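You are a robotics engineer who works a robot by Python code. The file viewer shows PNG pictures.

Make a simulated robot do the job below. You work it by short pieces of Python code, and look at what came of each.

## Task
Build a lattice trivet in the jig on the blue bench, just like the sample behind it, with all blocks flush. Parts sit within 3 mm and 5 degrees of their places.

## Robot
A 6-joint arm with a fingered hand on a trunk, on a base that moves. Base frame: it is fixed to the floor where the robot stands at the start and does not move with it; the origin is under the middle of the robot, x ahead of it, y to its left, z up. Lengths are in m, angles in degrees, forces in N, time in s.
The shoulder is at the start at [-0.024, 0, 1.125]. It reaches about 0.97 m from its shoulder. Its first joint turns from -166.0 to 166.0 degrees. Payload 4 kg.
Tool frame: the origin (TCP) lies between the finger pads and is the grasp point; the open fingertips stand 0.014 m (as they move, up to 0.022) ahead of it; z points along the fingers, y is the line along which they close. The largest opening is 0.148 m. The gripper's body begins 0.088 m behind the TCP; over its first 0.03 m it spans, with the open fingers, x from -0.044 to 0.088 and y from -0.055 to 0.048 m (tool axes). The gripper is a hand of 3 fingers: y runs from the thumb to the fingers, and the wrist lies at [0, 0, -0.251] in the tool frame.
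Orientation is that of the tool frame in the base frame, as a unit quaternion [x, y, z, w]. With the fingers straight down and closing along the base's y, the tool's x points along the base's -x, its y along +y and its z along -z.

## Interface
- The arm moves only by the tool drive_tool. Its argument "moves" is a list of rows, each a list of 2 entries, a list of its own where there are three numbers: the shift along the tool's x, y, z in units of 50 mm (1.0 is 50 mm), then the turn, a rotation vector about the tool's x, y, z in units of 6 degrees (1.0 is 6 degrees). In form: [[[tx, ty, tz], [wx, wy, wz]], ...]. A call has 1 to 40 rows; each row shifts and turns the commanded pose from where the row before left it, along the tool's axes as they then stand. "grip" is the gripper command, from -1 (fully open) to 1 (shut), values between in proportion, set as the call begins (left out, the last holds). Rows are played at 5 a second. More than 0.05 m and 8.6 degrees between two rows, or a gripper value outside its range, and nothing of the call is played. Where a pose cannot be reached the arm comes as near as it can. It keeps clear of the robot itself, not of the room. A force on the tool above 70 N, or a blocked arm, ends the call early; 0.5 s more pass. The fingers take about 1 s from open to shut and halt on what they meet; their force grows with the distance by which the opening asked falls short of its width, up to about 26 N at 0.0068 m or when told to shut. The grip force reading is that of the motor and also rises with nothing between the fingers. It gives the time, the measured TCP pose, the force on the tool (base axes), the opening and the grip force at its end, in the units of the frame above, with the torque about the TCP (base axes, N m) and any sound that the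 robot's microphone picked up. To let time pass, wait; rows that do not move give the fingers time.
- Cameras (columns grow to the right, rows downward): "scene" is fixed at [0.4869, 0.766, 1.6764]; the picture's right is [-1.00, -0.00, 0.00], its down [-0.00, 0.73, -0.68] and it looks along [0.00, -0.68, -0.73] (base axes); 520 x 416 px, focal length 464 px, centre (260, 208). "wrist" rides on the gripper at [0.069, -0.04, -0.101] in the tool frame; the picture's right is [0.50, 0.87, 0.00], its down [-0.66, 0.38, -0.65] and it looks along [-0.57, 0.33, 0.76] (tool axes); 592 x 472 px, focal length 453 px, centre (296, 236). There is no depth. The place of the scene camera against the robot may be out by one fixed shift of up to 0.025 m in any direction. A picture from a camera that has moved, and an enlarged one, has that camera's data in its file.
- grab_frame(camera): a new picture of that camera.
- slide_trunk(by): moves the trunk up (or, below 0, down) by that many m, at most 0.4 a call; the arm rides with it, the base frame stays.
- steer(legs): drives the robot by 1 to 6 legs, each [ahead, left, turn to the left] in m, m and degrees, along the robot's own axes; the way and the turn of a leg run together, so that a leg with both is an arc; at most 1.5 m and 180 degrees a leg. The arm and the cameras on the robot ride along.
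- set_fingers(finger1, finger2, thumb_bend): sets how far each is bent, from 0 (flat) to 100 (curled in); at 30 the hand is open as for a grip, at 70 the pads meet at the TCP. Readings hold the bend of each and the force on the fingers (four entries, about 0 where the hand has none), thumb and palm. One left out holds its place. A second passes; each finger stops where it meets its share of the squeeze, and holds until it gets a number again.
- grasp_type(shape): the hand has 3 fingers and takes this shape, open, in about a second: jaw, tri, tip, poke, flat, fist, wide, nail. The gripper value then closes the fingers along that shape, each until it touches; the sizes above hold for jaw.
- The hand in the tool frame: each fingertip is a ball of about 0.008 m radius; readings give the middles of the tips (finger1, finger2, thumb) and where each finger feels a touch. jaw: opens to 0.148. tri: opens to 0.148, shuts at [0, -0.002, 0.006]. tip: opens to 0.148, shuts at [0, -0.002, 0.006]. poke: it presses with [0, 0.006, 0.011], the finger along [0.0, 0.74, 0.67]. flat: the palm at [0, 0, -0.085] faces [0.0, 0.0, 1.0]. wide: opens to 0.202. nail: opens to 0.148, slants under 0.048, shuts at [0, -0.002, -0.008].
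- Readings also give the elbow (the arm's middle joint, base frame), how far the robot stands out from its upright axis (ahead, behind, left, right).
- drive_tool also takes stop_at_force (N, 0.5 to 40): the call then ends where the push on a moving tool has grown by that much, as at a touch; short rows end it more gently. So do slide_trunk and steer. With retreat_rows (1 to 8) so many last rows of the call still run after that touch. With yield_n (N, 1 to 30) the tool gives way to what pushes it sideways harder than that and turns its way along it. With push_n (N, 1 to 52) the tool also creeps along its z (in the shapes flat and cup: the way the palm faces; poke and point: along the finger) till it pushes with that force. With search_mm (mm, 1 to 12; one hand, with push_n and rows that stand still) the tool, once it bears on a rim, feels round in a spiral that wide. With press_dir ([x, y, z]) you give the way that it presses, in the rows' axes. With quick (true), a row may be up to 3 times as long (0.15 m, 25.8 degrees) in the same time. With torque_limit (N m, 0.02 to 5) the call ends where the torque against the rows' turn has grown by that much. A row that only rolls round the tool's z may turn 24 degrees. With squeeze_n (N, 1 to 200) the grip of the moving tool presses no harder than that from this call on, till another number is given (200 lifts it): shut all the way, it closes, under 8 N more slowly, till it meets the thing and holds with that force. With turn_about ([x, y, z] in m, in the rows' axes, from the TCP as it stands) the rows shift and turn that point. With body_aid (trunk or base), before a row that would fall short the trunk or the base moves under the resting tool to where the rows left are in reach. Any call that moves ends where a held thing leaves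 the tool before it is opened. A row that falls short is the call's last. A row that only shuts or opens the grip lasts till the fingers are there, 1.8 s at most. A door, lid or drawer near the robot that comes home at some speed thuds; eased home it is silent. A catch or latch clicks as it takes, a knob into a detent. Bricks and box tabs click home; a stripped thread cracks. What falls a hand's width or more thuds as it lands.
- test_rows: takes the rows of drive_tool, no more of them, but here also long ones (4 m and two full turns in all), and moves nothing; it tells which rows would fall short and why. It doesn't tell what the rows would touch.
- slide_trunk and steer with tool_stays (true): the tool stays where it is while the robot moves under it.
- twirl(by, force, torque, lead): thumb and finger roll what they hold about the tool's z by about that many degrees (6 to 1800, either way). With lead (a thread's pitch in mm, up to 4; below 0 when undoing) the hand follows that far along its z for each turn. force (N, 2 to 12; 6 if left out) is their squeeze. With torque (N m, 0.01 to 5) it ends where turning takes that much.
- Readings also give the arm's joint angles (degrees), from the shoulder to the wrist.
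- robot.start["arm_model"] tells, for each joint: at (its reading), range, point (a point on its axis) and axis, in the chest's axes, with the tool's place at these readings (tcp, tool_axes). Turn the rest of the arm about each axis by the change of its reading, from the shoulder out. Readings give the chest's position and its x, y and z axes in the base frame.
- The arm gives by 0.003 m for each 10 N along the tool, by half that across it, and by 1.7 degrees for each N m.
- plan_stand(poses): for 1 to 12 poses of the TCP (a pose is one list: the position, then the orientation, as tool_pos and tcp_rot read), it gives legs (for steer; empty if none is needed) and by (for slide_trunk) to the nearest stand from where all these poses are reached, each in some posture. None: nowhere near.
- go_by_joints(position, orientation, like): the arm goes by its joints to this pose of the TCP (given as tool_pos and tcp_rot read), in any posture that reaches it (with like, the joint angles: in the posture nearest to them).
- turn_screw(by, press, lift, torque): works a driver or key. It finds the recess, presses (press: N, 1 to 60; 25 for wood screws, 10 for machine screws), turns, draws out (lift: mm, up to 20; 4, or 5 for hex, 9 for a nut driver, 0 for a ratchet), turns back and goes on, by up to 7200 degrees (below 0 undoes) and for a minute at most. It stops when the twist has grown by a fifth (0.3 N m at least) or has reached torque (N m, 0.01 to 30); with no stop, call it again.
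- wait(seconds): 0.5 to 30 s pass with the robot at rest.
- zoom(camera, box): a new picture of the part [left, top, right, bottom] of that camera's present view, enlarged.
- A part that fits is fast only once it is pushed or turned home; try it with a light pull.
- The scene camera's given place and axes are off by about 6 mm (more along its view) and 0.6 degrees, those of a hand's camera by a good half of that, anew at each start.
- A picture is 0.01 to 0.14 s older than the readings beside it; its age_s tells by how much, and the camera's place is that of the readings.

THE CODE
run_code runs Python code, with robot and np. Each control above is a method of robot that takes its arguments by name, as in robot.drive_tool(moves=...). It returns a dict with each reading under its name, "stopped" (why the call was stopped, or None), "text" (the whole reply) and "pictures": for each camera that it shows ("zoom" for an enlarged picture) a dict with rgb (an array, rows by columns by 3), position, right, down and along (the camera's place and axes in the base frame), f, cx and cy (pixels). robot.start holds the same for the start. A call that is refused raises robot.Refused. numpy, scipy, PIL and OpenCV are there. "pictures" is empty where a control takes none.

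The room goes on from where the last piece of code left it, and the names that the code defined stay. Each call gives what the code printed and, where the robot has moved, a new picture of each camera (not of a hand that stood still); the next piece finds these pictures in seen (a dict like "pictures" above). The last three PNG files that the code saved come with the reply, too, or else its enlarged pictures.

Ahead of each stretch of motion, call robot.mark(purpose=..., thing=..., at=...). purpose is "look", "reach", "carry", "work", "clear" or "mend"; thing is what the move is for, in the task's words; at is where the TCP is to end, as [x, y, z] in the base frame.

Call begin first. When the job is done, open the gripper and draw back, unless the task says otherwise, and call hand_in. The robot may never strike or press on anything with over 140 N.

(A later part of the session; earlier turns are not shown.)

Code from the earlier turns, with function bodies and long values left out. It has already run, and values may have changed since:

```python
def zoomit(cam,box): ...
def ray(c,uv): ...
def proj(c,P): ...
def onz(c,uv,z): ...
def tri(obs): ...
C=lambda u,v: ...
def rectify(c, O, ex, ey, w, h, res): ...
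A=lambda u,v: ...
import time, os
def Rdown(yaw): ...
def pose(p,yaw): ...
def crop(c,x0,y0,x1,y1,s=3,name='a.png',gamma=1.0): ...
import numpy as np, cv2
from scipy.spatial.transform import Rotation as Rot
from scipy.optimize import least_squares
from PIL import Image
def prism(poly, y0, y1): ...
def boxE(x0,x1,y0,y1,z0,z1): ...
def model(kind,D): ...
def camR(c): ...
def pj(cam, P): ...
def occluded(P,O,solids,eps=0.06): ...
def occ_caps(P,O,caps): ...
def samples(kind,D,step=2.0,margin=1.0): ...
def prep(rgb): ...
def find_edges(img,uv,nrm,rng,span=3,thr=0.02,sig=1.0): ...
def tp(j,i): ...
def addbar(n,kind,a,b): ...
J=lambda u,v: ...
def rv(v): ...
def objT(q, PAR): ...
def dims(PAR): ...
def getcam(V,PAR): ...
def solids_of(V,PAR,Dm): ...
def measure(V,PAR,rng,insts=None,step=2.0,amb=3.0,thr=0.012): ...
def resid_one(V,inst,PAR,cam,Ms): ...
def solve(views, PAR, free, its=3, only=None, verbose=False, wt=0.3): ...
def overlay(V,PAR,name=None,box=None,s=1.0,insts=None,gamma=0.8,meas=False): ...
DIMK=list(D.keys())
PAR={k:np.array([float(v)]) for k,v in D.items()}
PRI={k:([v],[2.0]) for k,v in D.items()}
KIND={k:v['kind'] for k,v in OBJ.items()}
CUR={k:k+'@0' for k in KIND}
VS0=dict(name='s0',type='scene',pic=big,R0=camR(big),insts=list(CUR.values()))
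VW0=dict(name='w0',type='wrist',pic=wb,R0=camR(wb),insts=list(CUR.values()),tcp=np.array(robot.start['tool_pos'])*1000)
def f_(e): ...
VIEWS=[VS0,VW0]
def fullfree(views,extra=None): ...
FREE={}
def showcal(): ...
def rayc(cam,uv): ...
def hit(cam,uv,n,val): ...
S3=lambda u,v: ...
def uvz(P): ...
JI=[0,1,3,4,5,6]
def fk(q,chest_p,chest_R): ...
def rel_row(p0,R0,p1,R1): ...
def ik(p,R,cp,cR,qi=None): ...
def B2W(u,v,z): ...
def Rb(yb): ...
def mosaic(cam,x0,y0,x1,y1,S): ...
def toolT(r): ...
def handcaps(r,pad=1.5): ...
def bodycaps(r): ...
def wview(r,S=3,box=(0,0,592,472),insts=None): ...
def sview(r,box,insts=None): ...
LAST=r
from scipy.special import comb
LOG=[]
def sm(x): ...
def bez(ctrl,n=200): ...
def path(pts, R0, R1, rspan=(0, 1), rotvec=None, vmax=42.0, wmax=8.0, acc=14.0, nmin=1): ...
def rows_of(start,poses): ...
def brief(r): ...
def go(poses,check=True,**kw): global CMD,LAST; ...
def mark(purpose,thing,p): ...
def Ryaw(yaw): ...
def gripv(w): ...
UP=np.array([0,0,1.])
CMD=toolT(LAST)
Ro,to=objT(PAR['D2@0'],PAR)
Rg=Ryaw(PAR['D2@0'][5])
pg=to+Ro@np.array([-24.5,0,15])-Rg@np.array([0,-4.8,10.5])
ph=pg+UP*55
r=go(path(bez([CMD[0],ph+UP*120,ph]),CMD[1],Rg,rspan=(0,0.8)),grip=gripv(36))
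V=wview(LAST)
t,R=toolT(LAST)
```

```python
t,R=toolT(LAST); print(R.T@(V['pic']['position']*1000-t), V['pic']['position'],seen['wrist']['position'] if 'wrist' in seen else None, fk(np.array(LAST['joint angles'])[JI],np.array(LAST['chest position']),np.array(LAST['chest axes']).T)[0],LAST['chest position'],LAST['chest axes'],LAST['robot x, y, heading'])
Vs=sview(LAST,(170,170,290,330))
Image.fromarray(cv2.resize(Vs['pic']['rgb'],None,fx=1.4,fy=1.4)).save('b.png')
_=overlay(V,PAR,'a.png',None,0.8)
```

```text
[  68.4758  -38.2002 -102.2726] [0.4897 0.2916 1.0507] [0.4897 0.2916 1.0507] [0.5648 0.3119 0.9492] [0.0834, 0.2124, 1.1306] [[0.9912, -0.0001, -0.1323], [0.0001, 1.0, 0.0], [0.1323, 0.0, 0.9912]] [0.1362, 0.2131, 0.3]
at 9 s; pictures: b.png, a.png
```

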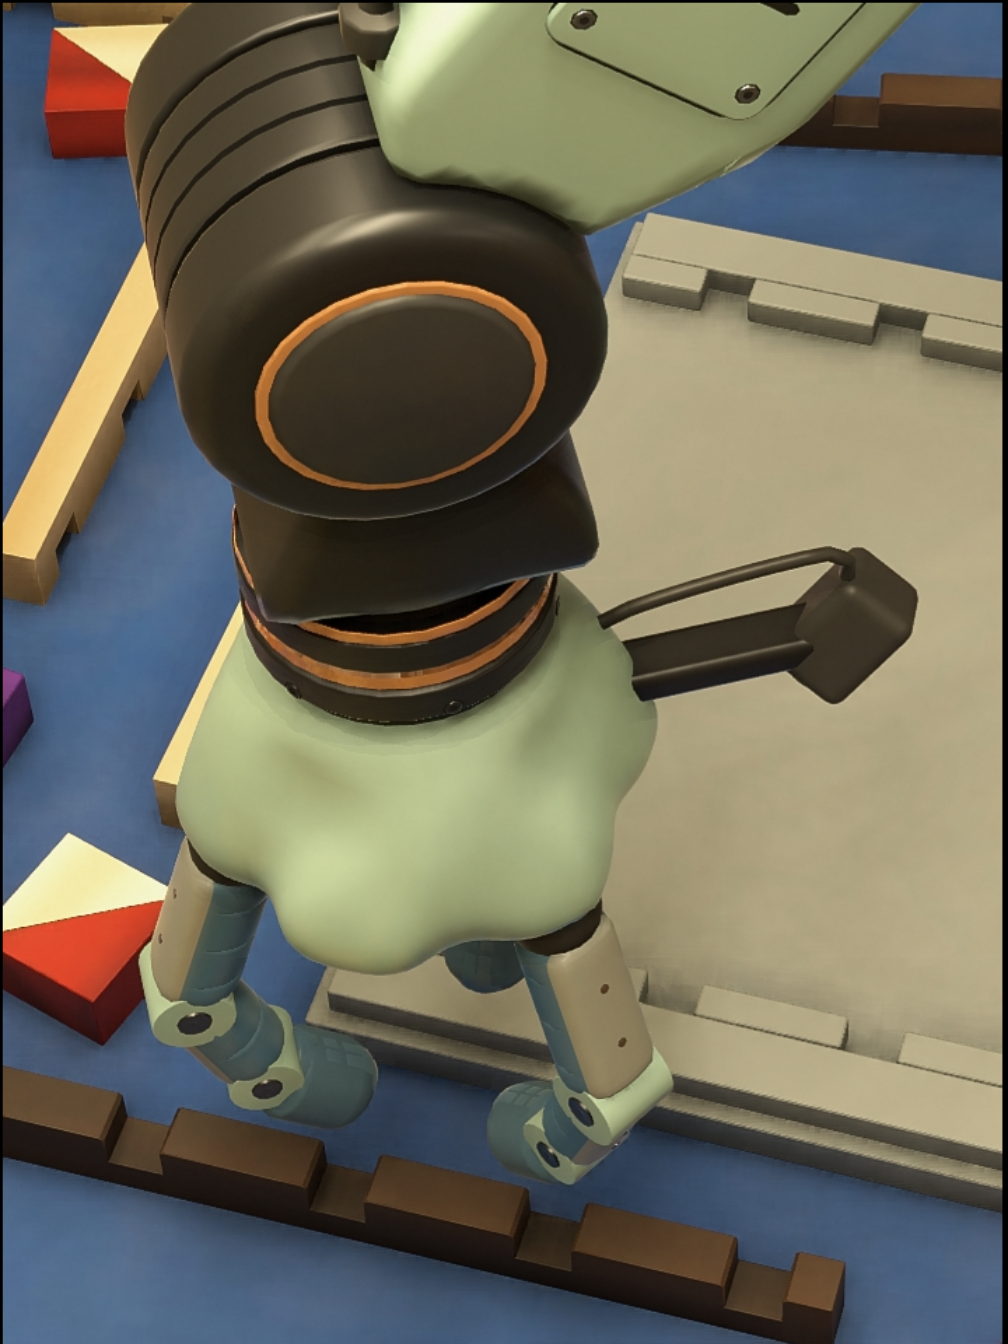

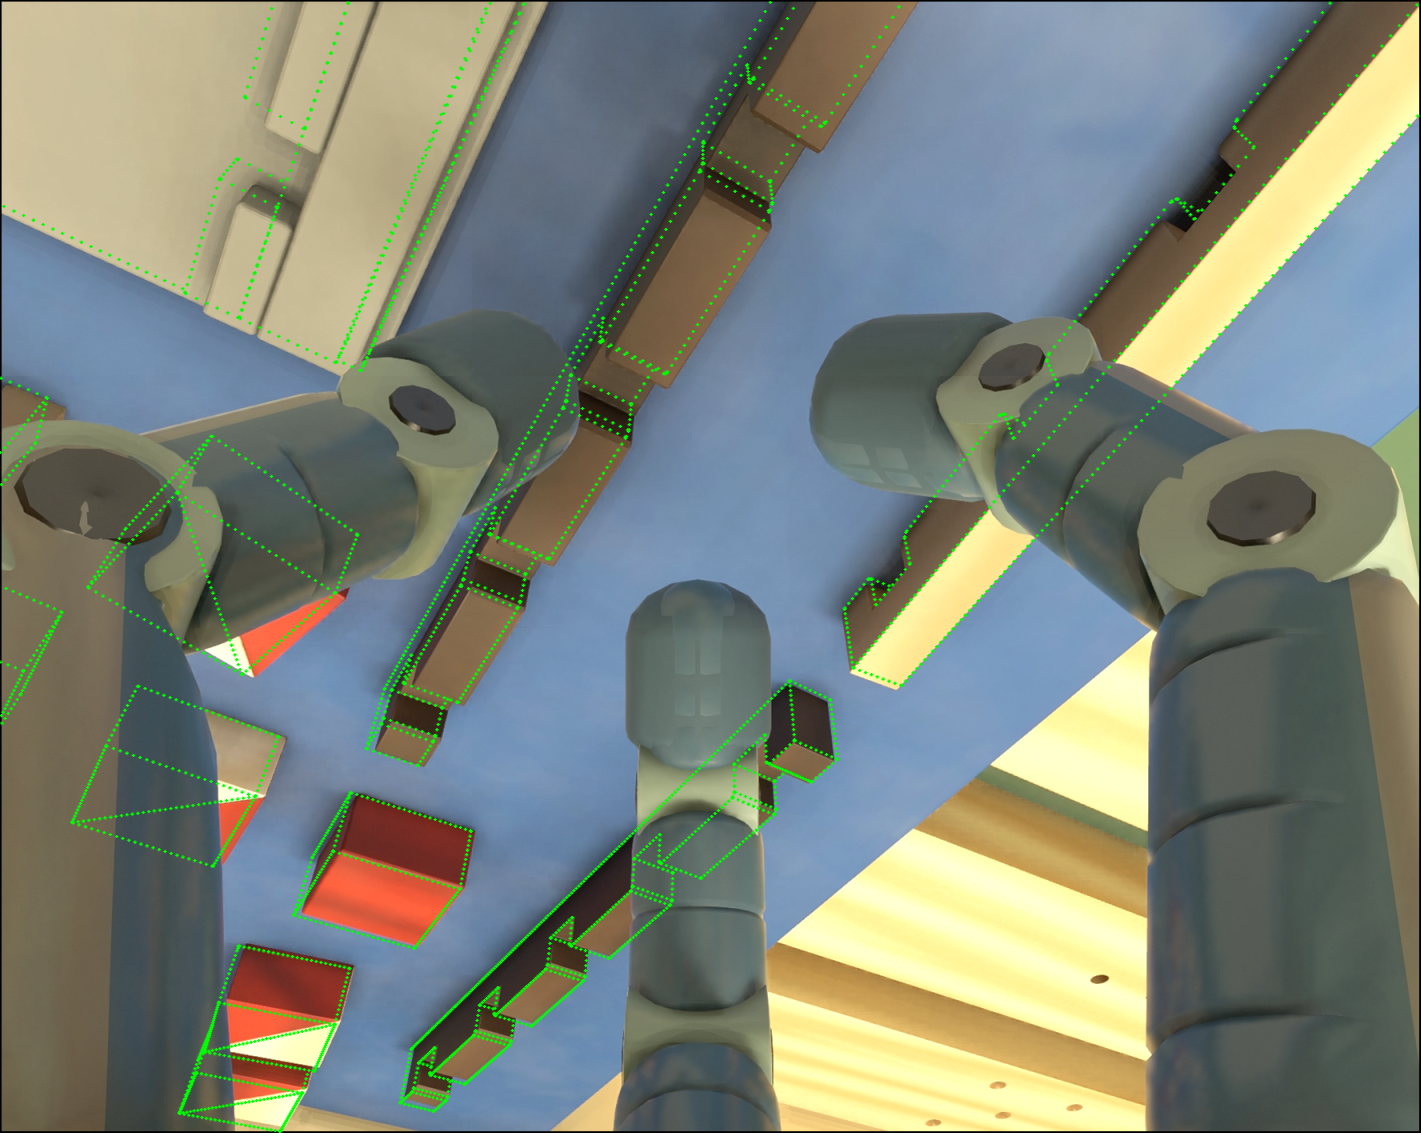

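```python
# coarse alignment from a few hand-picked corners
Dm=dims(PAR)
def corner(inst,x,y,z): R_,t_=objT(PAR[inst],PAR); return t_+R_@np.array([x,y,z])
w2=Dm['w']/2;h_=Dm['h']
pts=[(corner('L1@0',Dm['Ll']/2,-w2,h_),(851,672)),(corner('L1@0',Dm['Ll']/2,w2,h_),(900,690)),(corner('D2@0',Dm['Ld']/2,w2,h_),(426,768)),(corner('D2@0',Dm['Ld']/2,-w2,h_),(376,752)),
 (corner('D2@0',-Dm['p']-7.8,w2,h_),(822,150)),(corner('D2@0',-7.8,w2,h_),(668,387)),(corner('D1@0',Dm['Ld']/2,w2,h_),(437,1112)),(corner('jig@0',Dm['jx']/2,Dm['jtooth']/2,19.3),(203,314))]
P3=np.array([a for a,b in pts]);U=np.array([b for a,b in pts])/0.8
def f_(e):
    P2=dict(PAR);P2[V['name']]=e; return (pj(getcam(V,P2),P3)-U).ravel()
r_=least_squares(f_,np.zeros(6)); print(r_.x,np.abs(r_.fun).mean()); PAR[V['name']]=r_.x
mk_=np.zeros(V['pic']['rgb'].shape[:2],np.uint8)
for poly in ([(0,410),(140,420),(330,380),(380,335),(490,298),(570,340),(590,420),(560,475),(470,530),(440,580),(200,665),(230,750),(245,1140),(0,1140)],
  [(615,620),(660,572),(740,572),(782,620),(790,1140),(605,1140)],[(800,400),(830,330),(900,303),(1070,305),(1260,420),(1380,425),(1425,520),(1425,1140),(1135,1140),(1140,635),(980,515),(830,485)]):
    cv2.fillPoly(mk_,[(np.array(poly)/0.8).astype(int)],1)
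V['mask']=mk_>0
VIEWS.append(V)
measure(V,PAR,10); solve([V],PAR,{V['name']:range(6)}) if False else None
for rng in(10,6,4):
    measure(V,PAR,rng); st,SD=solve(VIEWS,PAR,fullfree(VIEWS),its=3)
showcal(); print([PAR[v['name']] for v in VIEWS[1:]])
print({k[1]:np.round(v,2).tolist() for k,v in st.items() if k[0]==V['name']})
cw=getcam(V,PAR); t,R=toolT(LAST)
camT=(np.array([69,-40,-101.]),R.T@cw[1],*cw[2:])
for nm,uv,d in [('thumb dist',(422,410),(0,-1)),('thumb mid',(93,495),(0,-1)),('f1 dist',(1011,366),(.866,.5)),('f1 mid',(1261,508),(.866,.5))]:
    d=np.array([*d,0.]); n=np.cross(d,[0,0,1]); n*=np.sign(n@camT[0])
    for off in (7.5,9):
        P=hit(camT,np.array(uv)/0.8,n,off); print(nm,off,round(P@d,1),round(P[2],1))
_=overlay(V,PAR,'a.png',None,0.8)
```

```text
[-4.809  -1.7981  3.8689  0.1192  0.2734 -0.063 ] 1.1659008770715715
{'w': 12.76, 'h': 19.28, 'p': 49.63, 'c': 1.0, 'Ld': 234.87, 'Ll': 185.29, 'nd': 13.67, 'nl': 13.62, 'hn': 9.43, 'b': 35.73, 'hb': 19.23, 'bp': 35.45, 'hbp': 19.05, 'jt': 11.16, 'jh': 8.39, 'jX': 218.09, 'jY': 278.17, 'jx': 207.77, 'ji': 236.24, 'jo': 269.78, 'jtooth': 218.18, 'js': 14.05, 'zt': 863.44}
scene [10.9291 -0.8013 -3.4895  0.0189 -0.2675 -0.0492] [2.8497 2.0966 3.3734 0.0184 0.111  0.1177]
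mount [-4.9109 -0.0033 -2.7992  0.079   0.2536 -0.2302] [1.6564 2.39   2.9215 0.0585 0.1176 0.1328]
zt [863.4442] [3.2989]
jig@0 [468.8661 149.0641   0.       0.       0.     -15.1611] [1.6693 1.5528 0.1604]
[array([ 0.5163,  0.1745, -0.2662, -0.0049,  0.0231, -0.0467]), array([ 0.287 ,  0.065 , -0.6228,  0.0253, -0.0361, -0.0293]), array([-0.8241, -0.2357,  0.9362, -0.0054,  0.025 ,  0.1054])]
{'D1@0': [328.0, 0.24, 0.97], 'D2@0': [341.0, 0.51, 0.97], 'L1@0': [183.0, 0.54, 0.98], 'L2@0': [5.0, 1.05, 1.0], 'B1@0': [46.0, 0.76, 0.93], 'B2@0': [91.0, 0.82, 0.97], 'B3@0': [38.0, 0.65, 0.95], 'B4@0': [20.0, 0.12, 1.0], 'R1@0': [124.0, 0.4, 0.91], 'jig@0': [147.0, 1.11, 0.66]}
thumb dist 7.5 35.3 -14.5
thumb dist 9 35.4 -16.6
thumb mid 7.5 54.1 -40.2
thumb mid 9 53.7 -41.6
f1 dist 7.5 38.2 -8.5
f1 dist 9 38.3 -10.7
f1 mid 7.5 50.5 -38.8
f1 mid 9 50.2 -40.3
at 9 s; pictures: a.png
```

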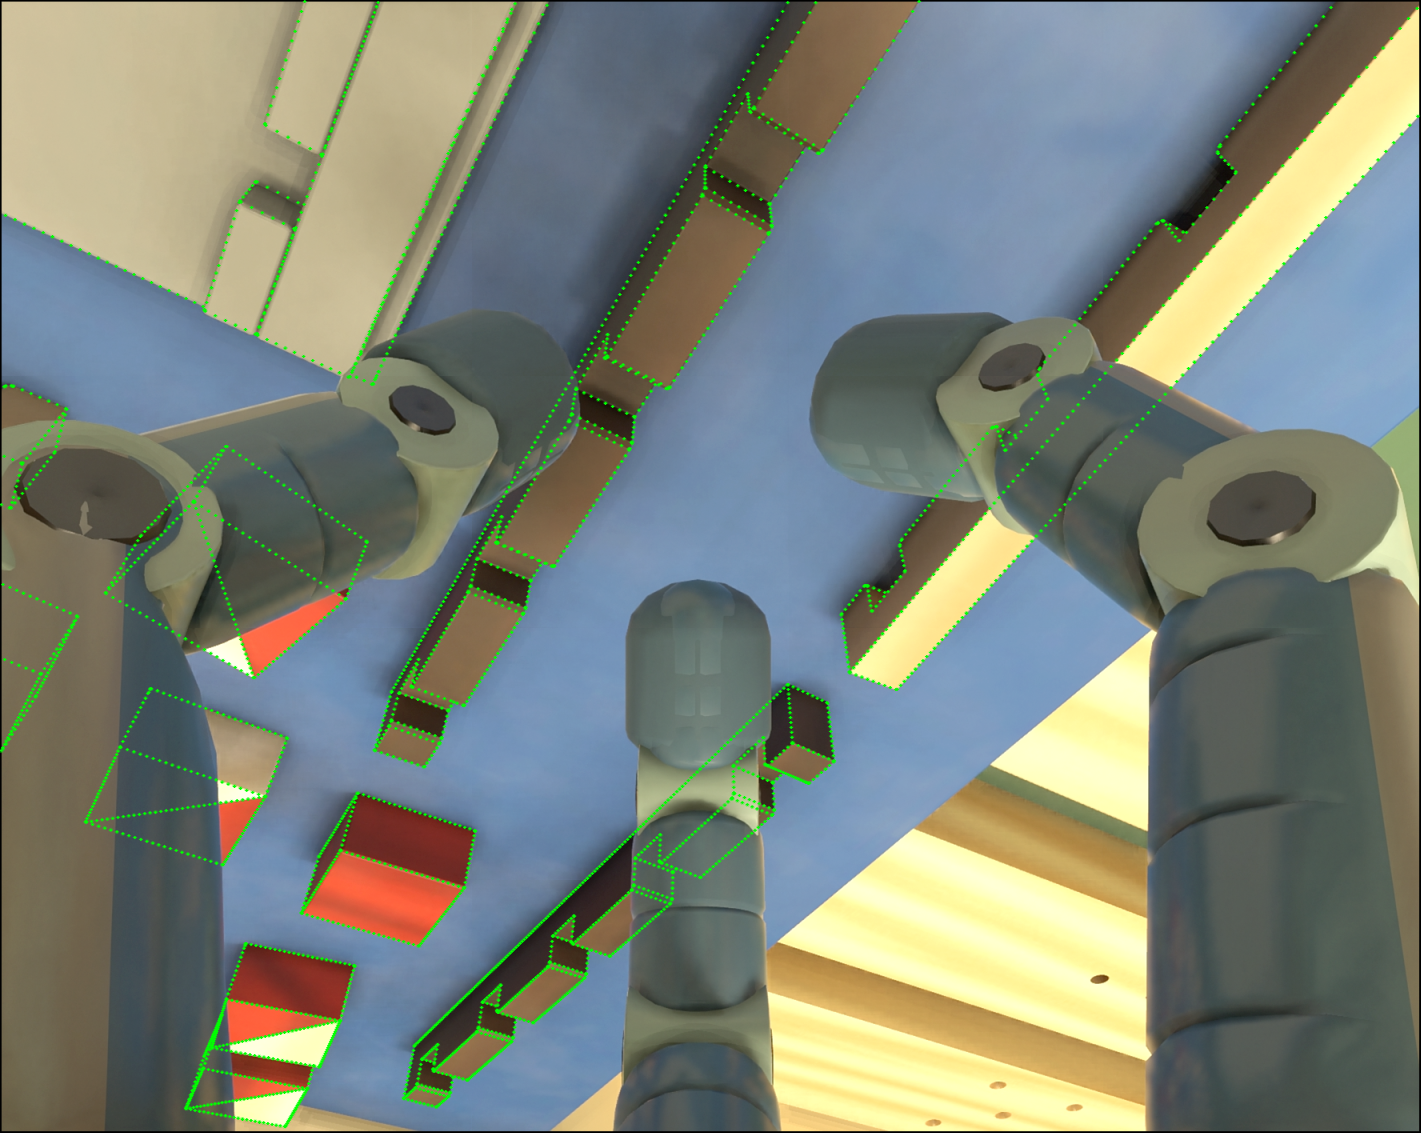

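```python
src3=open('vis2.py').read()
src3=src3[src3.index('def solve'):src3.index('def overlay')].replace("only=None,verbose=False,wt=0.3):","only=None,extra=(),wt=0.3):").replace("""        for j,(k,i) in enumerate(keys):
            if k in PRI""","""        for nm,fn,deps in extra:
            r=fn(PAR); w=1/(1+(r/2.0)**2); stats[nm]=(len(r),float(np.median(np.abs(r))),float(np.mean(np.abs(r)<2)))
            ks=[ki for ki in keys if ki[0] in deps]
            if not ks: continue
            Jm=np.array([(fn(pert[ki][0])-r)/pert[ki][1] for ki in ks]).T; ix=[pos[ki] for ki in ks]
            Hh[np.ix_(ix,ix)]+=Jm.T@(Jm*w[:,None]); gg[ix]+=Jm.T@(w*r)
        for j,(k,i) in enumerate(keys):
            if k in PRI""")
exec(src3)
MR=camR(dict(right=[0.5003,0.8659,0],down=[-0.6547,0.3784,-0.6544],along=[-0.5666,0.3274,0.7561])); MT=np.array([69,-40,-101.])
def toolV(V,PAR):
    c=V['pic']; R=V['R0']@MR.T; t=np.array(c['position'])*1000-R@MT
    e=PAR[V['name']]; dR=rv(e[3:6]); return V['tcp']+dR@(t-V['tcp'])+e[:3],dR@R
def tipsW(Vw,PAR):
    t,R=toolV(Vw,PAR); T=np.array(Vw['r']['fingertips'])*1000+PAR[Vw['name']+'t'].reshape(3,3); return T@R.T+t
PAR['rho']=np.array([8.5]);PRI['rho']=([8.5],[1.])
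def tipblock(V,Vw,rng=8,which=(0,1,2),cone=0.15):
    k=Vw['name']+'t'
    if k not in PAR: PAR[k]=np.zeros(9); PRI[k]=(np.zeros(9),np.full(9,0.35))
    cam=getcam(V,PAR); Tw=tipsW(Vw,PAR); t,R=toolV(Vw,PAR); Q=[];I=[]
    if 'img' not in V: V['img']=prep(V['pic']['rgb'])
    for i in which:
        tip=np.array(Vw['r']['fingertips'][i]); d=np.r_[tip[:2]/np.linalg.norm(tip[:2]),0]
        a=np.radians(np.interp(np.linalg.norm(tip[:2]),[0.008,0.026,0.082],[48,35,-5])); ax=R@(-d*np.sin(a)+UP*np.cos(a))
        v=Tw[i]-cam[0]; L=np.linalg.norm(v); v/=L; e1=np.cross(v,[0,0,1.]); e1/=np.linalg.norm(e1); e2=np.cross(v,e1)
        th=np.linspace(0,2*np.pi,60,endpoint=False); n3=np.cos(th)[:,None]*e1+np.sin(th)[:,None]*e2
        n3=n3[n3@ax>cone*np.linalg.norm(np.cross(ax,v))]; P=Tw[i]+n3*PAR['rho'][0]
        uv=pj(cam,P); n=pj(cam,P+n3*.1)-uv; n/=np.linalg.norm(n,axis=1)[:,None]
        m=(uv>15).all(1)&(uv[:,0]<V['img'].shape[1]-15)&(uv[:,1]<V['img'].shape[0]-15)
        if m.sum()<4: continue
        off,ok,g=find_edges(V['img'],uv[m],n[m],rng,span=1,thr=0.012,sig=1.5)
        Q+=list((uv[m]+n[m]*off[:,None])[ok]); I+=[i]*ok.sum()
    Q=np.array(Q);I=np.array(I)
    def fn(P_):
        cam=getcam(V,P_); d=np.c_[(Q+.5-[cam[3],cam[4]])/cam[2],np.ones(len(Q))]@cam[1].T; d/=np.linalg.norm(d,axis=1)[:,None]
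        return (np.linalg.norm(np.cross(tipsW(Vw,P_)[I]-cam[0],d),axis=1)-P_['rho'][0])/0.25
    V['tipQ']=Q
    return ('tip'+V['name'],fn,['scene','mount','rho',k,Vw['name'],'fs','fw'])
def drawtips(V,Vw,im,box=(0,0),s=1.):
    cam=getcam(V,PAR)
    for T in tipsW(Vw,PAR):
        uv=(pj(cam,T)-box[:2]+.5)*s-.5; cv2.circle(im,(int(uv[0]),int(uv[1])),int(PAR['rho'][0]*cam[2]/((T-cam[0])@cam[1][:,2])*s),(255,0,255),1,cv2.LINE_AA)
    for q in V.get('tipQ',[]): cv2.circle(im,tuple(((q-box[:2]+.5)*s-.5).astype(int).tolist()),2,(255,255,0),-1)
    return im
for v in VIEWS[1:3]: PRI[v['name']]=(np.zeros(6),[3,3,1,.1,.1,.3])
PRI[V['name']]=(np.zeros(6),[.7,.7,.7,.1,.1,.1])
VW0['r']={k:v for k,v in robot.start.items() if k!='pictures'}
V2=V;Vs2=Vs
PAR['mount'][:3]=0
for _ in range(2): st,SD=solve(VIEWS,PAR,{**fullfree(VIEWS),'mount':[3,4,5]},its=2)
for rng in (20,10,6):
    TB=[tipblock(V2,V2,rng),tipblock(Vs2,V2,rng//2+2,which=(0,1)),tipblock(VIEWS[2],VIEWS[2],rng,which=(1,))]
    fr=fullfree(VIEWS); fr.update({'rho':[0],V2['name']+'t':range(9),VIEWS[2]['name']+'t':range(9)})
    st,SD=solve(VIEWS,PAR,fr,its=3,extra=TB)
showcal(); print([PAR[v['name']] for v in VIEWS[1:]],PAR['rho'],PAR[V2['name']+'t'],{k:v for k,v in st.items() if isinstance(k,str)})
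Image.fromarray(drawtips(V2,V2,overlay(V2,PAR,None,[400,300,1400,1000],1.0),np.array([400,300]))).save('a.png')
Image.fromarray(drawtips(Vs2,V2,overlay(Vs2,PAR,None,[80,600,560,960],2.5),np.array([80,600]),2.5)).save('b.png')
```

```text
{'w': 12.62, 'h': 19.07, 'p': 49.09, 'c': 1.0, 'Ld': 232.32, 'Ll': 183.27, 'nd': 13.52, 'nl': 13.46, 'hn': 9.32, 'b': 35.34, 'hb': 19.02, 'bp': 35.06, 'hbp': 18.85, 'jt': 11.04, 'jh': 8.3, 'jX': 215.72, 'jY': 275.12, 'jx': 205.5, 'ji': 233.65, 'jo': 266.82, 'jtooth': 215.78, 'js': 13.89, 'zt': 864.69}
scene [ 11.0255   0.1484 -11.0961   0.0186  -0.1275   0.1143] [1.5734 1.1932 1.3732 0.0181 0.1179 0.1259]
mount [ 1.4651 -1.2097 -1.325   0.1046  0.1435 -0.1123] [0.3633 0.2397 0.3768 0.0576 0.118  0.1313]
zt [864.6876] [0.6955]
jig@0 [467.1068 156.8807   0.       0.       0.     -15.3794] [0.8111 0.7711 0.1715]
[array([ 5.2292,  2.3504, -1.7978,  0.0076,  0.0038, -0.1054]), array([ 4.5589,  1.4907, -2.1344,  0.0333, -0.0535, -0.0875]), array([-0.55  , -0.2118,  2.0012,  0.0038,  0.001 ,  0.0472])] [10.073] [ 0.9501  0.2125 -0.0599 -0.7825  1.2652  0.1994  0.2397 -1.6675  0.4242] {'tipw2': (82, 0.6728666453637402, 1.0), 'tips3': (52, 0.9750854584951263, 0.8461538461538461), 'tipw1': (27, 0.2319702831827044, 1.0)}
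at 9 s; pictures: a.png, b.png
```

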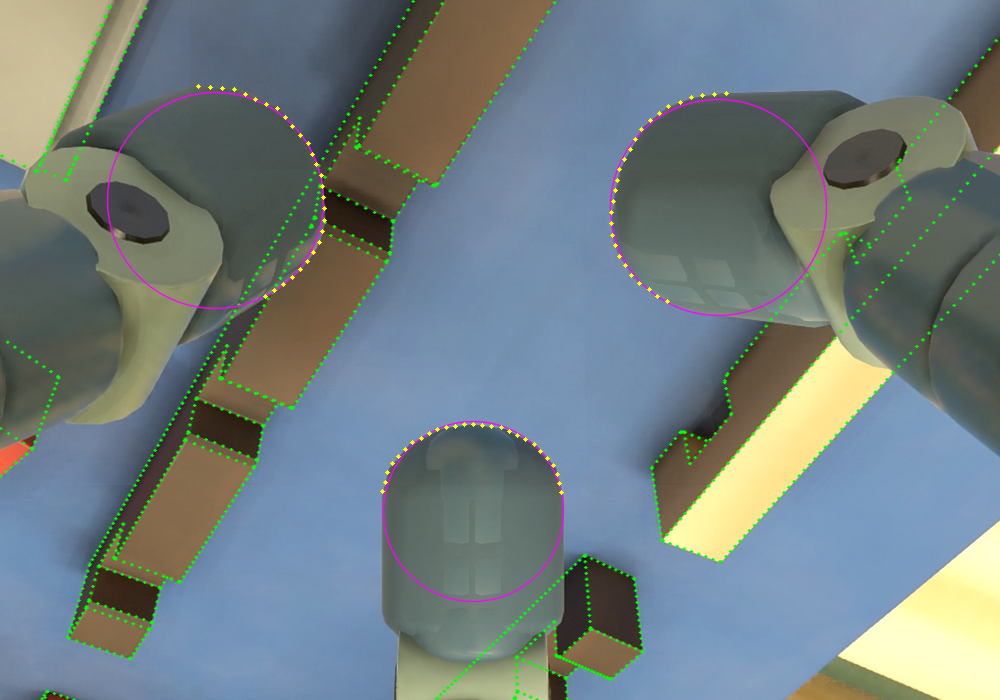

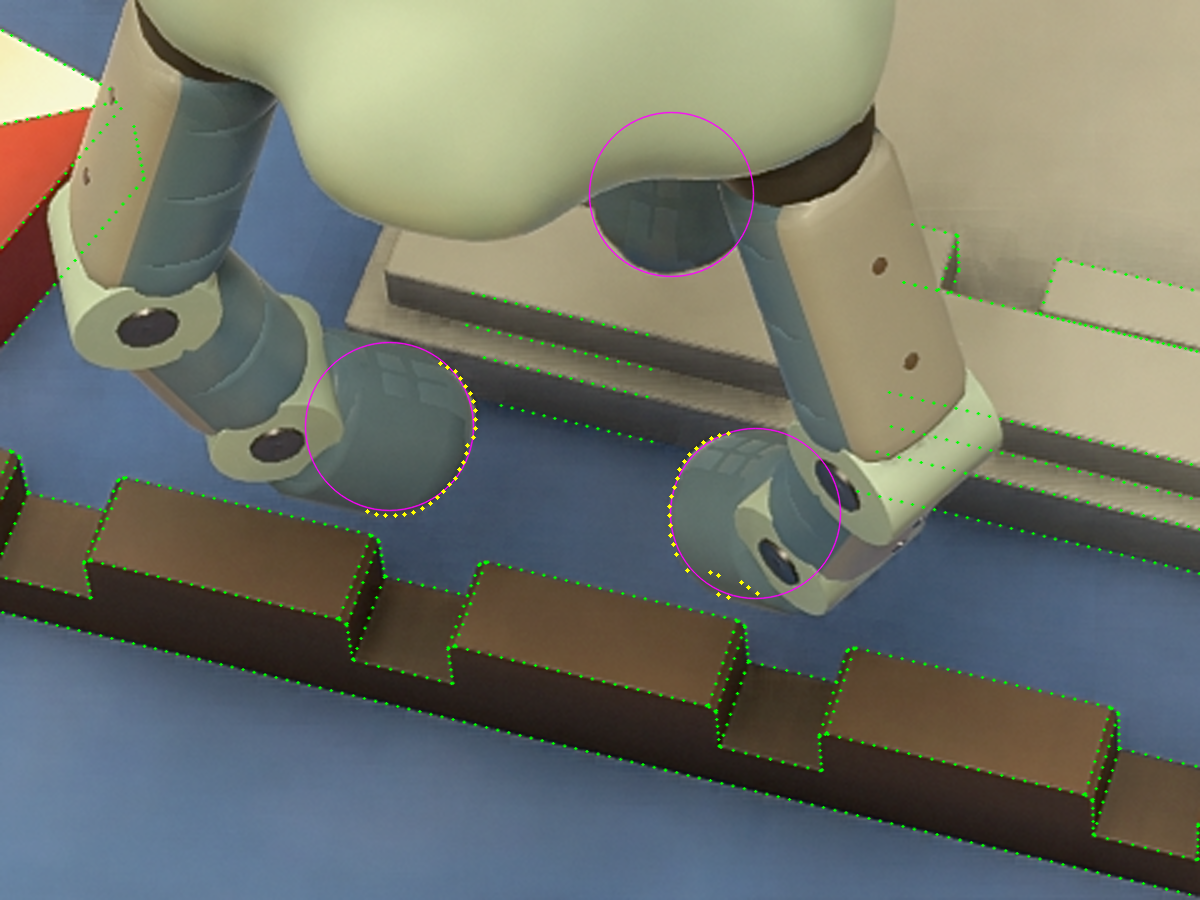

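```python
for k in DIMK: PRI[k]=([PAR[k][0]],[30.])
PAR['tipoff']=np.zeros(2); PRI['tipoff']=(np.zeros(2),[2.,0.7])
def tipsW(Vw,PAR,vis=True):
    t,R=toolV(Vw,PAR); T=np.array(Vw['r']['fingertips'])*1000
    if vis:
        d=T.copy(); d[:,2]=0; d/=np.linalg.norm(d,axis=1)[:,None]
        T=T+PAR[Vw['name']+'t'].reshape(3,3)+d*PAR['tipoff'][0]+UP*PAR['tipoff'][1]
    return T@R.T+t
for v in VIEWS[1:3]: PRI[v['name']]=(np.zeros(6),[1.5,1.5,.8,.1,.1,.2])
for rng in (6,5):
    TB=[tipblock(V2,V2,rng),tipblock(Vs2,V2,4,which=(0,1)),tipblock(VIEWS[2],VIEWS[2],rng,which=(1,))]
    TB=[(a,b,c+['tipoff']) for a,b,c in TB]
    fr=fullfree(VIEWS); fr.update({'rho':[0],'tipoff':[0,1],V2['name']+'t':range(9),VIEWS[2]['name']+'t':range(9)})
    st,SD=solve(VIEWS,PAR,fr,its=3,extra=TB)
showcal(); print([PAR[v['name']] for v in VIEWS[1:]],PAR['rho'],PAR['tipoff'],PAR[V2['name']+'t'],{k:v for k,v in st.items() if isinstance(k,str)}, SD['p'])
t,R=toolV(V2,PAR); print(t,CMD[0],toolT(LAST)[0])
Ro,to=objT(PAR['D2@0'],PAR); print('tips in bar frame',(tipsW(V2,PAR,False)-to)@Ro, np.degrees(Rot.from_matrix(R@Ryaw(PAR['D2@0'][5]).T).as_rotvec()))
```

```text
{'w': 12.82, 'h': 19.37, 'p': 49.86, 'c': 1.0, 'Ld': 235.99, 'Ll': 186.17, 'nd': 13.74, 'nl': 13.68, 'hn': 9.47, 'b': 35.89, 'hb': 19.33, 'bp': 35.62, 'hbp': 19.15, 'jt': 11.21, 'jh': 8.43, 'jX': 219.13, 'jY': 279.48, 'jx': 208.75, 'ji': 237.36, 'jo': 271.05, 'jtooth': 219.21, 'js': 14.11, 'zt': 861.41}
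scene [ 9.1411  6.8426 -1.678   0.0178 -0.2139  0.0135] [1.3776 1.3495 1.705  0.0181 0.1022 0.1086]
mount [ 1.2886 -1.1881 -3.3406  0.0904  0.2133 -0.1886] [0.3412 0.5065 0.6635 0.0576 0.1069 0.1186]
zt [861.4097] [1.0412]
jig@0 [466.096  153.8534   0.       0.       0.     -15.2451] [0.7193 0.7045 0.1479]
[array([ 0.851 ,  1.0805,  0.0903,  0.0008,  0.0119, -0.0739]), array([ 0.9419,  1.0993, -0.2927,  0.0336, -0.0512, -0.0565]), array([-0.4109, -0.4902,  0.1602, -0.0044,  0.0148,  0.0792])] [10.4686] [2.1624 0.0281] [-0.3055 -0.4662 -0.0842  0.4115  0.5518  0.2142  0.1429 -0.2988  0.2361] {'tipw2': (83, 0.5033752139312426, 1.0), 'tips3': (54, 0.5379468167493577, 0.9814814814814815), 'tipw1': (27, 0.6715808610778637, 1.0)} [0.1268]
[566.129  312.7639 949.9213] [568.8602 314.0331 948.3013] [565.4 311.9 948.4]
tips in bar frame [[-52.0595  13.0386  82.0914]
 [ -8.1589  11.9139  82.8218]
 [-29.7788 -25.6726  82.0202]] [ 0.2191  0.0316 -0.0286]
at 9 s; pictures: none, as the robot has not moved
```

```python
YB=PAR['jig@0'][5]; RB=rv([0,0,YB])
CMD=toolV(V2,PAR)
def bargrasp(inst,off,yaw_add,hc):
    Ro,to=objT(PAR[inst],PAR); Rg=Ryaw(PAR[inst][5]+yaw_add)
    return to+Ro@np.array([off,0,hc])-Rg@np.array([0,-4.8,6.0]),Rg
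pg,Rg=bargrasp('D2@0',-PAR['p'][0]/2,0,13.0); print(pg-CMD[0])
mark('reach','dark bar',pg)
r=go(path(bez([CMD[0],pg+UP*40,pg+UP*20,pg]),CMD[1],Rg,rspan=(0,0.6),vmax=22,acc=8))
```

```text
[  6.0935   3.4775 -69.5116]
6 rows
t=11.0 tcp [572.3 316.3 880.7] read-cmd [0.1 0.1 0.3] [0.24 0.08 0.06] F [0.3, -0.5, -0.2] w 0.0363 gf 0.0 stopped None
   tips [[22.1, 13.1, 6.5], [-23.2, 13.3, 5.5], [-0.2, -25.6, 6.4]] bend [60.0, 60.0, 61.0] ff [0.1, 0.0, 0.0, 0.0, 0.0, 0.0] q [-12.8, 29.1, 0.0, 111.1, -2.8, 32.2, -60.4]
    ["joints allow a turn about the tool's z of: [230.0, -110.0]"]
at 11 s; pictures: scene, wrist
```

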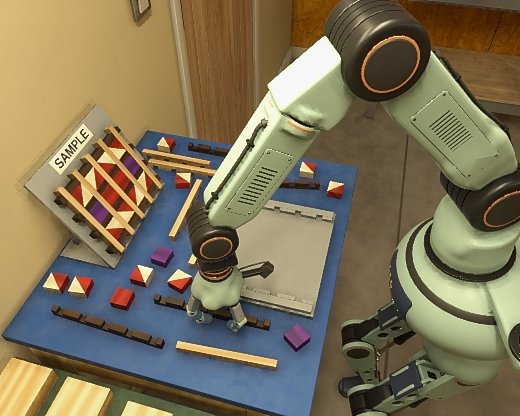

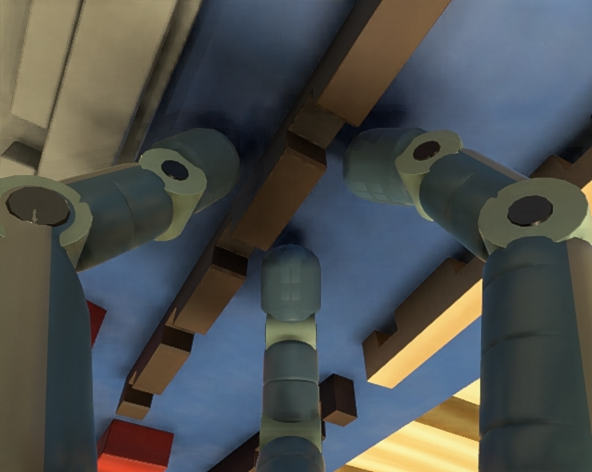

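```python
def fingerchain(tip):
    rr=np.linalg.norm(tip[:2]); d=np.r_[tip[:2]/rr,0]; s=(rr-25.7)
    return [tip+d*1.5,d*(37.5+0.70*s)+UP*(-11.5-0.02*s+(tip[2]-6)*.8),d*(52+0.30*s)+UP*(-40-0.08*s),d*36+UP*-85]
def handcaps(r,T=None,pad=1.0):
    t,R=T or toolT(r); caps=[]
    for tip in np.array(r['fingertips'])*1000:
        c=[t+R@p for p in fingerchain(tip)]
        caps+=[(c[0],c[1],10.5+pad),(c[1],c[2],10.5+pad),(c[2],c[3],11.5+pad)]
    return caps
def bodycaps(r,T=None):
    t,R=T or toolT(r); F=lambda *a:t+R@np.array(a,float)
    return [(F(0,0,-112),F(0,0,-115),49.),(F(0,0,-130),F(0,0,-215),42.),(F(0,0,-250),F(0,0,-251),58.),(F(74,-43,-108),F(73,-42,-108),19.),(F(74,-43,-112),F(30,-17,-125),13.),(F(0,0,-260),np.array(r['elbow'])*1000,60.)]
def q_of(R,t):
    z=R[:,2]; ax=np.cross([0,0,1.],z); s=np.linalg.norm(ax); w=ax/s*np.degrees(np.arctan2(s,z[2])) if s>1e-9 else np.zeros(3)
    Rz=rv(w).T@R
    return np.array([t[0],t[1],t[2]-PAR['zt'][0],w[0],w[1],np.degrees(np.arctan2(Rz[1,0],Rz[0,0]))])
NI=[0]
def newinst(k,q,free=range(6),sig=(3,3,3,3,3,3)):
    NI[0]+=1; i='%s@%d'%(k,NI[0]); PAR[i]=np.array(q,float); PRI[i]=(PAR[i].copy(),np.array(sig,float)); FREE[i]=list(free); CUR[k]=i; return i
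def setview(V,T):
    e=PAR[V['name']]=np.zeros(6); t0,R0_=toolV(V,PAR); dR=T[1]@R0_.T
    PAR[V['name']]=np.r_[T[0]-(V['tcp']+dR@(t0-V['tcp'])),np.degrees(Rot.from_matrix(dR).as_rotvec())]
def boxaround(insts,m=8):
    cam=(getcam(VS0,PAR)[0],getcam(VS0,PAR)[1],463.8,260,208); U=[]
    for i in insts:
        E=model(KIND[i.split('@')[0]],dims(PAR))[0].reshape(-1,3); R_,t_=objT(PAR[i],PAR); U.append(pj(cam,E@R_.T+t_))
    U=np.vstack(U); return (*(U.min(0)-m),*(U.max(0)+m))
def look(fit=(),scene=None,rngs=(14,7,4,3),S=2,show=True,srngs=(6,4,3,2.5),sync=True):
    # fit: object names whose poses are estimated; scene: object names to frame in the scene camera
    global CMD,VW,VS,SDl,STl
    VW=wview(LAST,S); setview(VW,CMD); VW['cmd']=CMD; views=[VW]; VS=None
    if scene:
        VS=sview(LAST,boxaround([CUR[k] for k in scene])); views.append(VS); VW['sv']=VS
    fr={VW['name']:range(6)}; fr.update({CUR[k]:FREE.get(CUR[k],[0,1,5]) for k in fit})
    refit(views,fr,rngs,srngs)
    T=toolV(VW,PAR); print(VW['name'],'vision-cmd',(T[0]-CMD[0]).round(2),np.degrees(Rot.from_matrix(T[1]@CMD[1].T).as_rotvec()).round(2),'corr',PAR[VW['name']].round(2),'sd',SDl[VW['name']].round(2))
    report(fit); VIEWS.extend(views)
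    if sync: CMD=T
    if show: showviews()
    return T
def refit(views,fr,rngs,srngs):
    global SDl,STl
    for rg,sg in zip(rngs,srngs):
        T=toolV(views[0],PAR); r=views[0]['r']
        for v in views:
            v['caps']=handcaps(r,T)+(bodycaps(r,T) if v['type']=='scene' else [])
            measure(v,PAR,rg if v['type']=='wrist' else sg,step=1.5 if v['type']=='wrist' else 2.0)
        STl,SDl=solve(views,PAR,fr,its=3)
def report(fit):
    for k in fit:
        i=CUR[k]; print('  ',i,PAR[i].round(2),'sd',SDl[i].round(2),{a[0]:(b[0],round(b[1],2),round(b[2],2)) for a,b in STl.items() if a[1]==i})
    bad={a:(b[0],round(b[1],2),round(b[2],2)) for a,b in STl.items() if b[0]>25 and b[2]<0.6}
    if bad: print('   poor:',bad)
def showviews():
    a=overlay(VW,PAR,None,None,1.0 if VW['pic']['rgb'].shape[1]<1300 else 0.67,gamma=0.7)
    if VS is not None:
        b=VS['pic']['rgb']; s=min(a.shape[0]/b.shape[0],800/b.shape[1],2.0); b=overlay(VS,PAR,None,None,s)
        b=np.pad(b,((0,max(0,a.shape[0]-b.shape[0])),(0,0),(0,0)))[:a.shape[0]]; a=np.hstack([a,b])
    Image.fromarray(a).save('a.png')
def tips_in(k,T=None):
    t,R=T or CMD; Ro,to=objT(PAR[CUR[k]],PAR); return (((np.array(LAST['fingertips'])*1000)@R.T+t-to)@Ro).round(1)
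t0=time.time(); T=look(scene=['D2']); print(tips_in('D2'),time.time()-t0)
```

```text
w4 vision-cmd [1.07 0.64 2.15] [-0.13 -0.22  0.05] corr [-0.95  1.31  1.48 -0.25 -0.2   0.02] sd [0.04 0.02 0.04 0.03 0.02 0.01]
[[-46.1  18.8  14.5]
 [ -0.8  19.   15.7]
 [-23.8 -19.9  14.8]] 12.392871141433716
at 11 s; pictures: a.png
```

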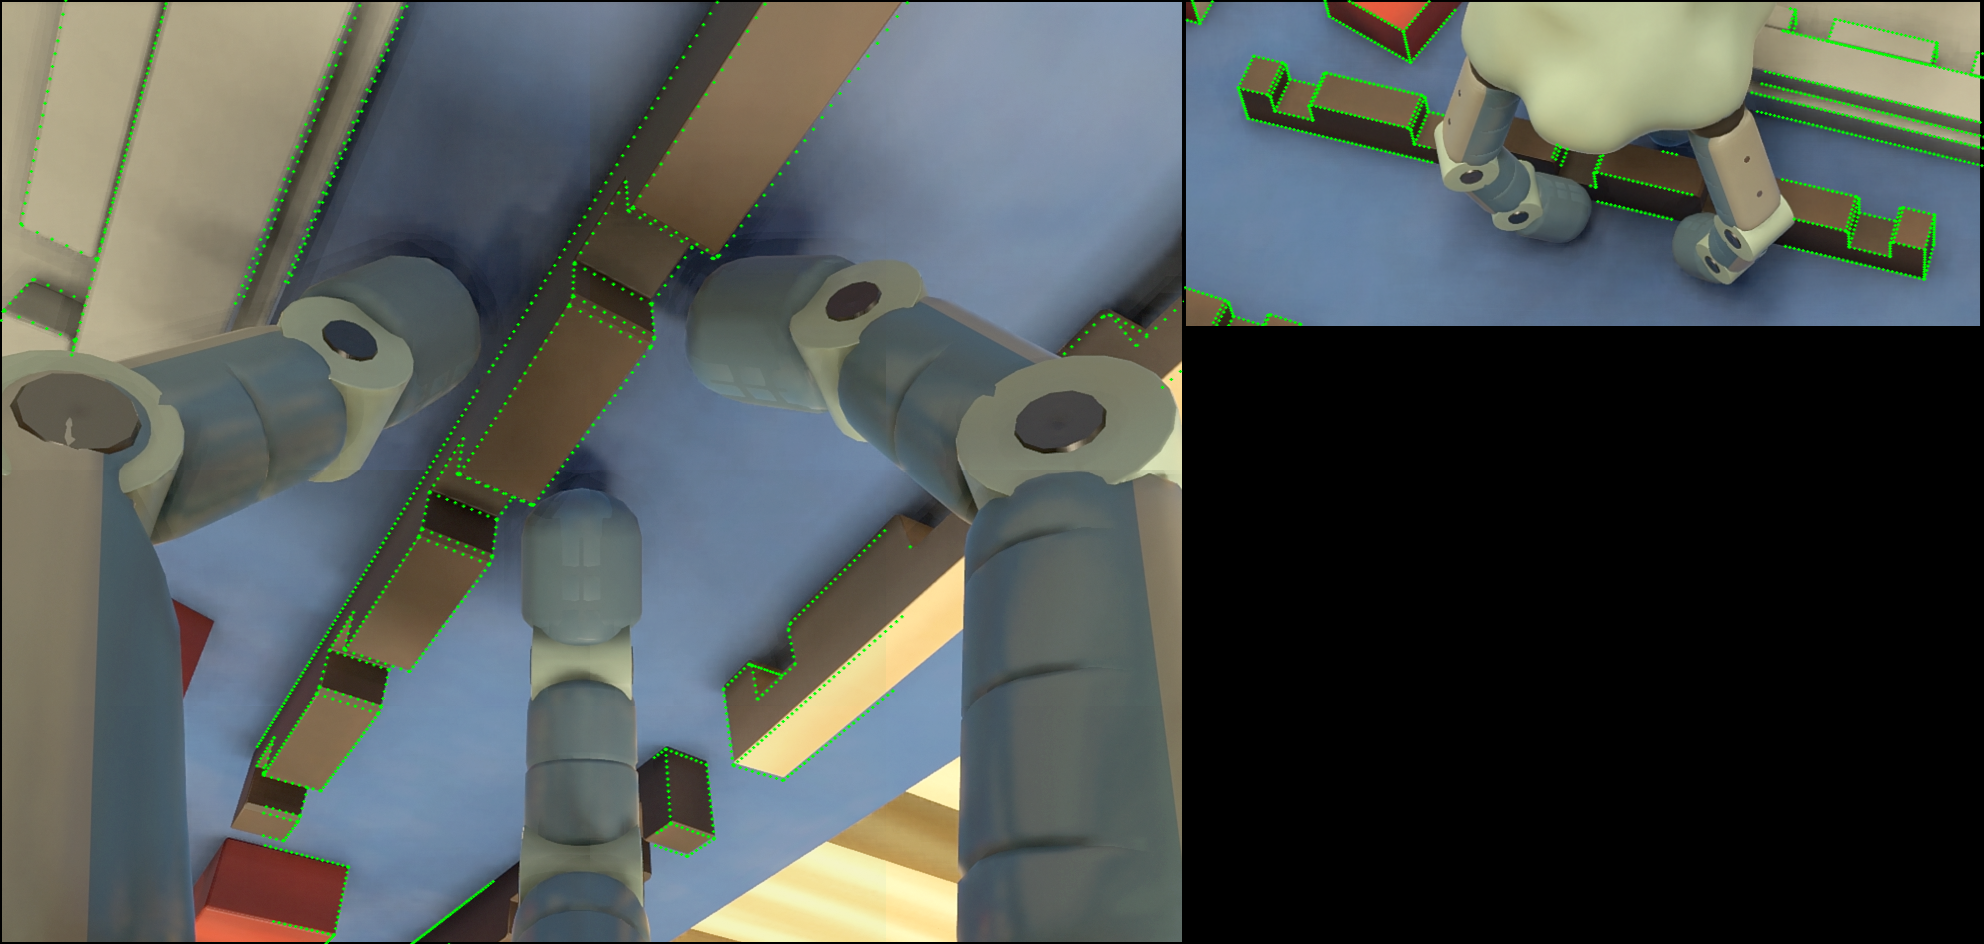

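```python
def bundle(views,rounds=2,extra_free={},tb=True):
    global SD,st
    for v in views:
        if v['type']=='wrist' and 'cmd' in v: PRI[v['name']]=(np.zeros(6),[.9,.9,.9,.15,.15,.15])
    for _ in range(rounds):
        for v in views: measure(v,PAR,3,step=1.5 if v['type']=='wrist' else 2.0)
        fr=fullfree(views); fr.update({'rho':[0],'tipoff':[0,1],V2['name']+'t':range(9),VIEWS[2]['name']+'t':range(9)}); fr.update(extra_free)
        st,SD=solve(views,PAR,fr,its=2,extra=TB)
    showcal()
    for v in views:
        if v['type']=='wrist': print(v['name'],PAR[v['name']].round(2), (toolV(v,PAR)[0]-v['tcp']).round(2))
bundle(VIEWS,extra_free={'fw':[0],'fs':[0],'c':[0]}); print(PAR['fw'],PAR['fs'],SD['fw'],SD['fs'])
CMD=toolV(VW,PAR); print(tips_in('D2'))
mark('reach','dark bar',CMD[0])
r=go([CMD],grip=1.0,squeeze_n=12)
```

```text
{'w': 12.84, 'h': 19.45, 'p': 50.01, 'c': 0.98, 'Ld': 236.74, 'Ll': 186.73, 'nd': 13.75, 'nl': 13.74, 'hn': 9.53, 'b': 36.01, 'hb': 19.39, 'bp': 35.73, 'hbp': 19.19, 'jt': 11.27, 'jh': 8.44, 'jX': 219.77, 'jY': 280.3, 'jx': 209.3, 'ji': 238.08, 'jo': 271.89, 'jtooth': 219.84, 'js': 14.13, 'zt': 860.45}
scene [ 9.6296  6.7756 -1.5237  0.0247 -0.187   0.0385] [1.3052 1.3184 1.718  0.0175 0.0994 0.1056]
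mount [ 1.3395 -1.156  -3.606   0.1015  0.1954 -0.1641] [0.3349 0.5049 0.6489 0.0551 0.104  0.1152]
zt [860.4496] [0.9344]
jig@0 [466.0659 153.0057   0.       0.       0.     -15.2772] [0.6645 0.6346 0.1439]
w0 [ 0.49  0.82  0.02 -0.    0.01 -0.07] [0.89 0.92 1.62]
w1 [ 0.75  1.05 -0.31  0.01 -0.05 -0.06] [1.94 2.11 0.15]
w2 [-0.04 -0.94 -0.5  -0.01  0.02  0.08] [1.1  0.41 0.86]
w4 [-0.42  0.86  1.2   0.07 -0.03 -0.03] [1.52 0.13 1.57]
[-0.0006] [-0.0018] [0.0008] [0.0008]
[[-46.1  18.8  15.4]
 [ -0.8  19.1  16.4]
 [-23.8 -19.8  15.3]]
1 rows
t=12.3 tcp [572.2 316.2 880.8] read-cmd [-1.6 -0.2 -1.5] [0.05 0.13 0.05] F [-0.8, 0.1, -0.5] w 0.017 gf 10.7 stopped None
   tips [[11.1, 7.9, 7.5], [-16.1, 8.7, 6.0], [-1.0, -19.3, 6.3]] bend [66.0, 64.0, 64.0] ff [1.4, 0.1, 0.1, 0.0, 1.3, 0.1] q [-12.8, 29.1, 0.0, 111.1, -2.8, 32.2, -60.4]
    ['mean force: [-0.05, 0.03, 0.08]', 'touch: [[0.0111, 0.001, 0.0075], -, [0.0005, -0.0119, 0.0059]]', "joints allow a turn about the tool's z of: [230.0, -110.0]"]
at 12 s; pictures: scene, wrist
```

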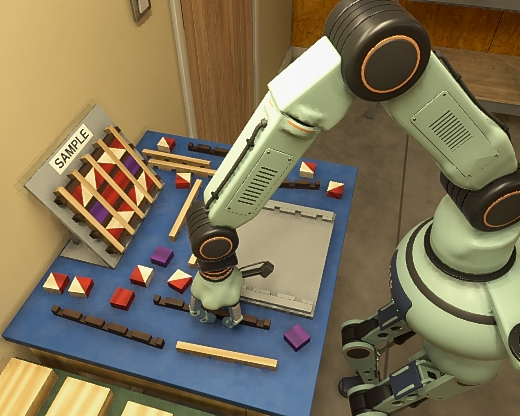

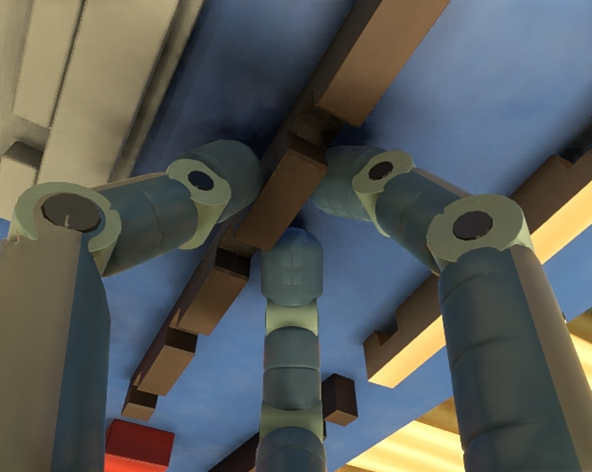

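```python
r=robot.wait(seconds=0.5); LAST=r; brief(r)
newinst('D2',PAR[CUR['D2']])
T=look(fit=['D2'],scene=['D2']); print(tips_in('D2'))
Image.fromarray((255*(VW['pic']['rgb'][200:750,200:1000]/255.)**0.6).astype(np.uint8)).resize((1600,1100)).save('b.png')
```

```text
t=12.8 tcp [572.2 316.2 880.7] read-cmd [-1.6 -0.2 -1.6] [0.05 0.13 0.05] F [-0.3, -0.6, 0.4] w 0.0169 gf 12.1 stopped None
   tips [[5.2, 7.6, 3.2], [-7.5, 7.1, 2.4], [0.7, -16.9, 5.0]] bend [71.0, 70.0, 65.0] ff [8.0, 7.3, 0.0, 0.1, 11.4, 0.0] q [-12.8, 29.1, 0.0, 111.1, -2.8, 32.2, -60.5]
    ['mean force: [0.07, -0.21, 0.09]', 'touch: [[0.0039, 0.0039, 0.0033], [-0.0053, 0.0026, 0.0042], [0.0007, -0.0109, 0.0051]]']
w6 vision-cmd [-0.03 -0.51 -0.12] [ 0.2  -0.07 -0.04] corr [-0.35  0.46  1.09  0.26 -0.1  -0.06] sd [0.04 0.03 0.04 0.04 0.02 0.01]
   D2@1 [596.6  305.55   0.06   4.61  -1.63 -14.56] sd [0.04 0.03 0.05 0.13 0.05 0.02] {'w6': (247, 1.69, 0.59), 's7': (320, 0.44, 0.89)}
   poor: {('w6', 'D2@1'): (247, 1.69, 0.59)}
[[-29.7  13.5  17.6]
 [-17.   13.   18.4]
 [-25.3 -11.1  17.7]]
at 13 s; pictures: scene, wrist, a.png, b.png
```

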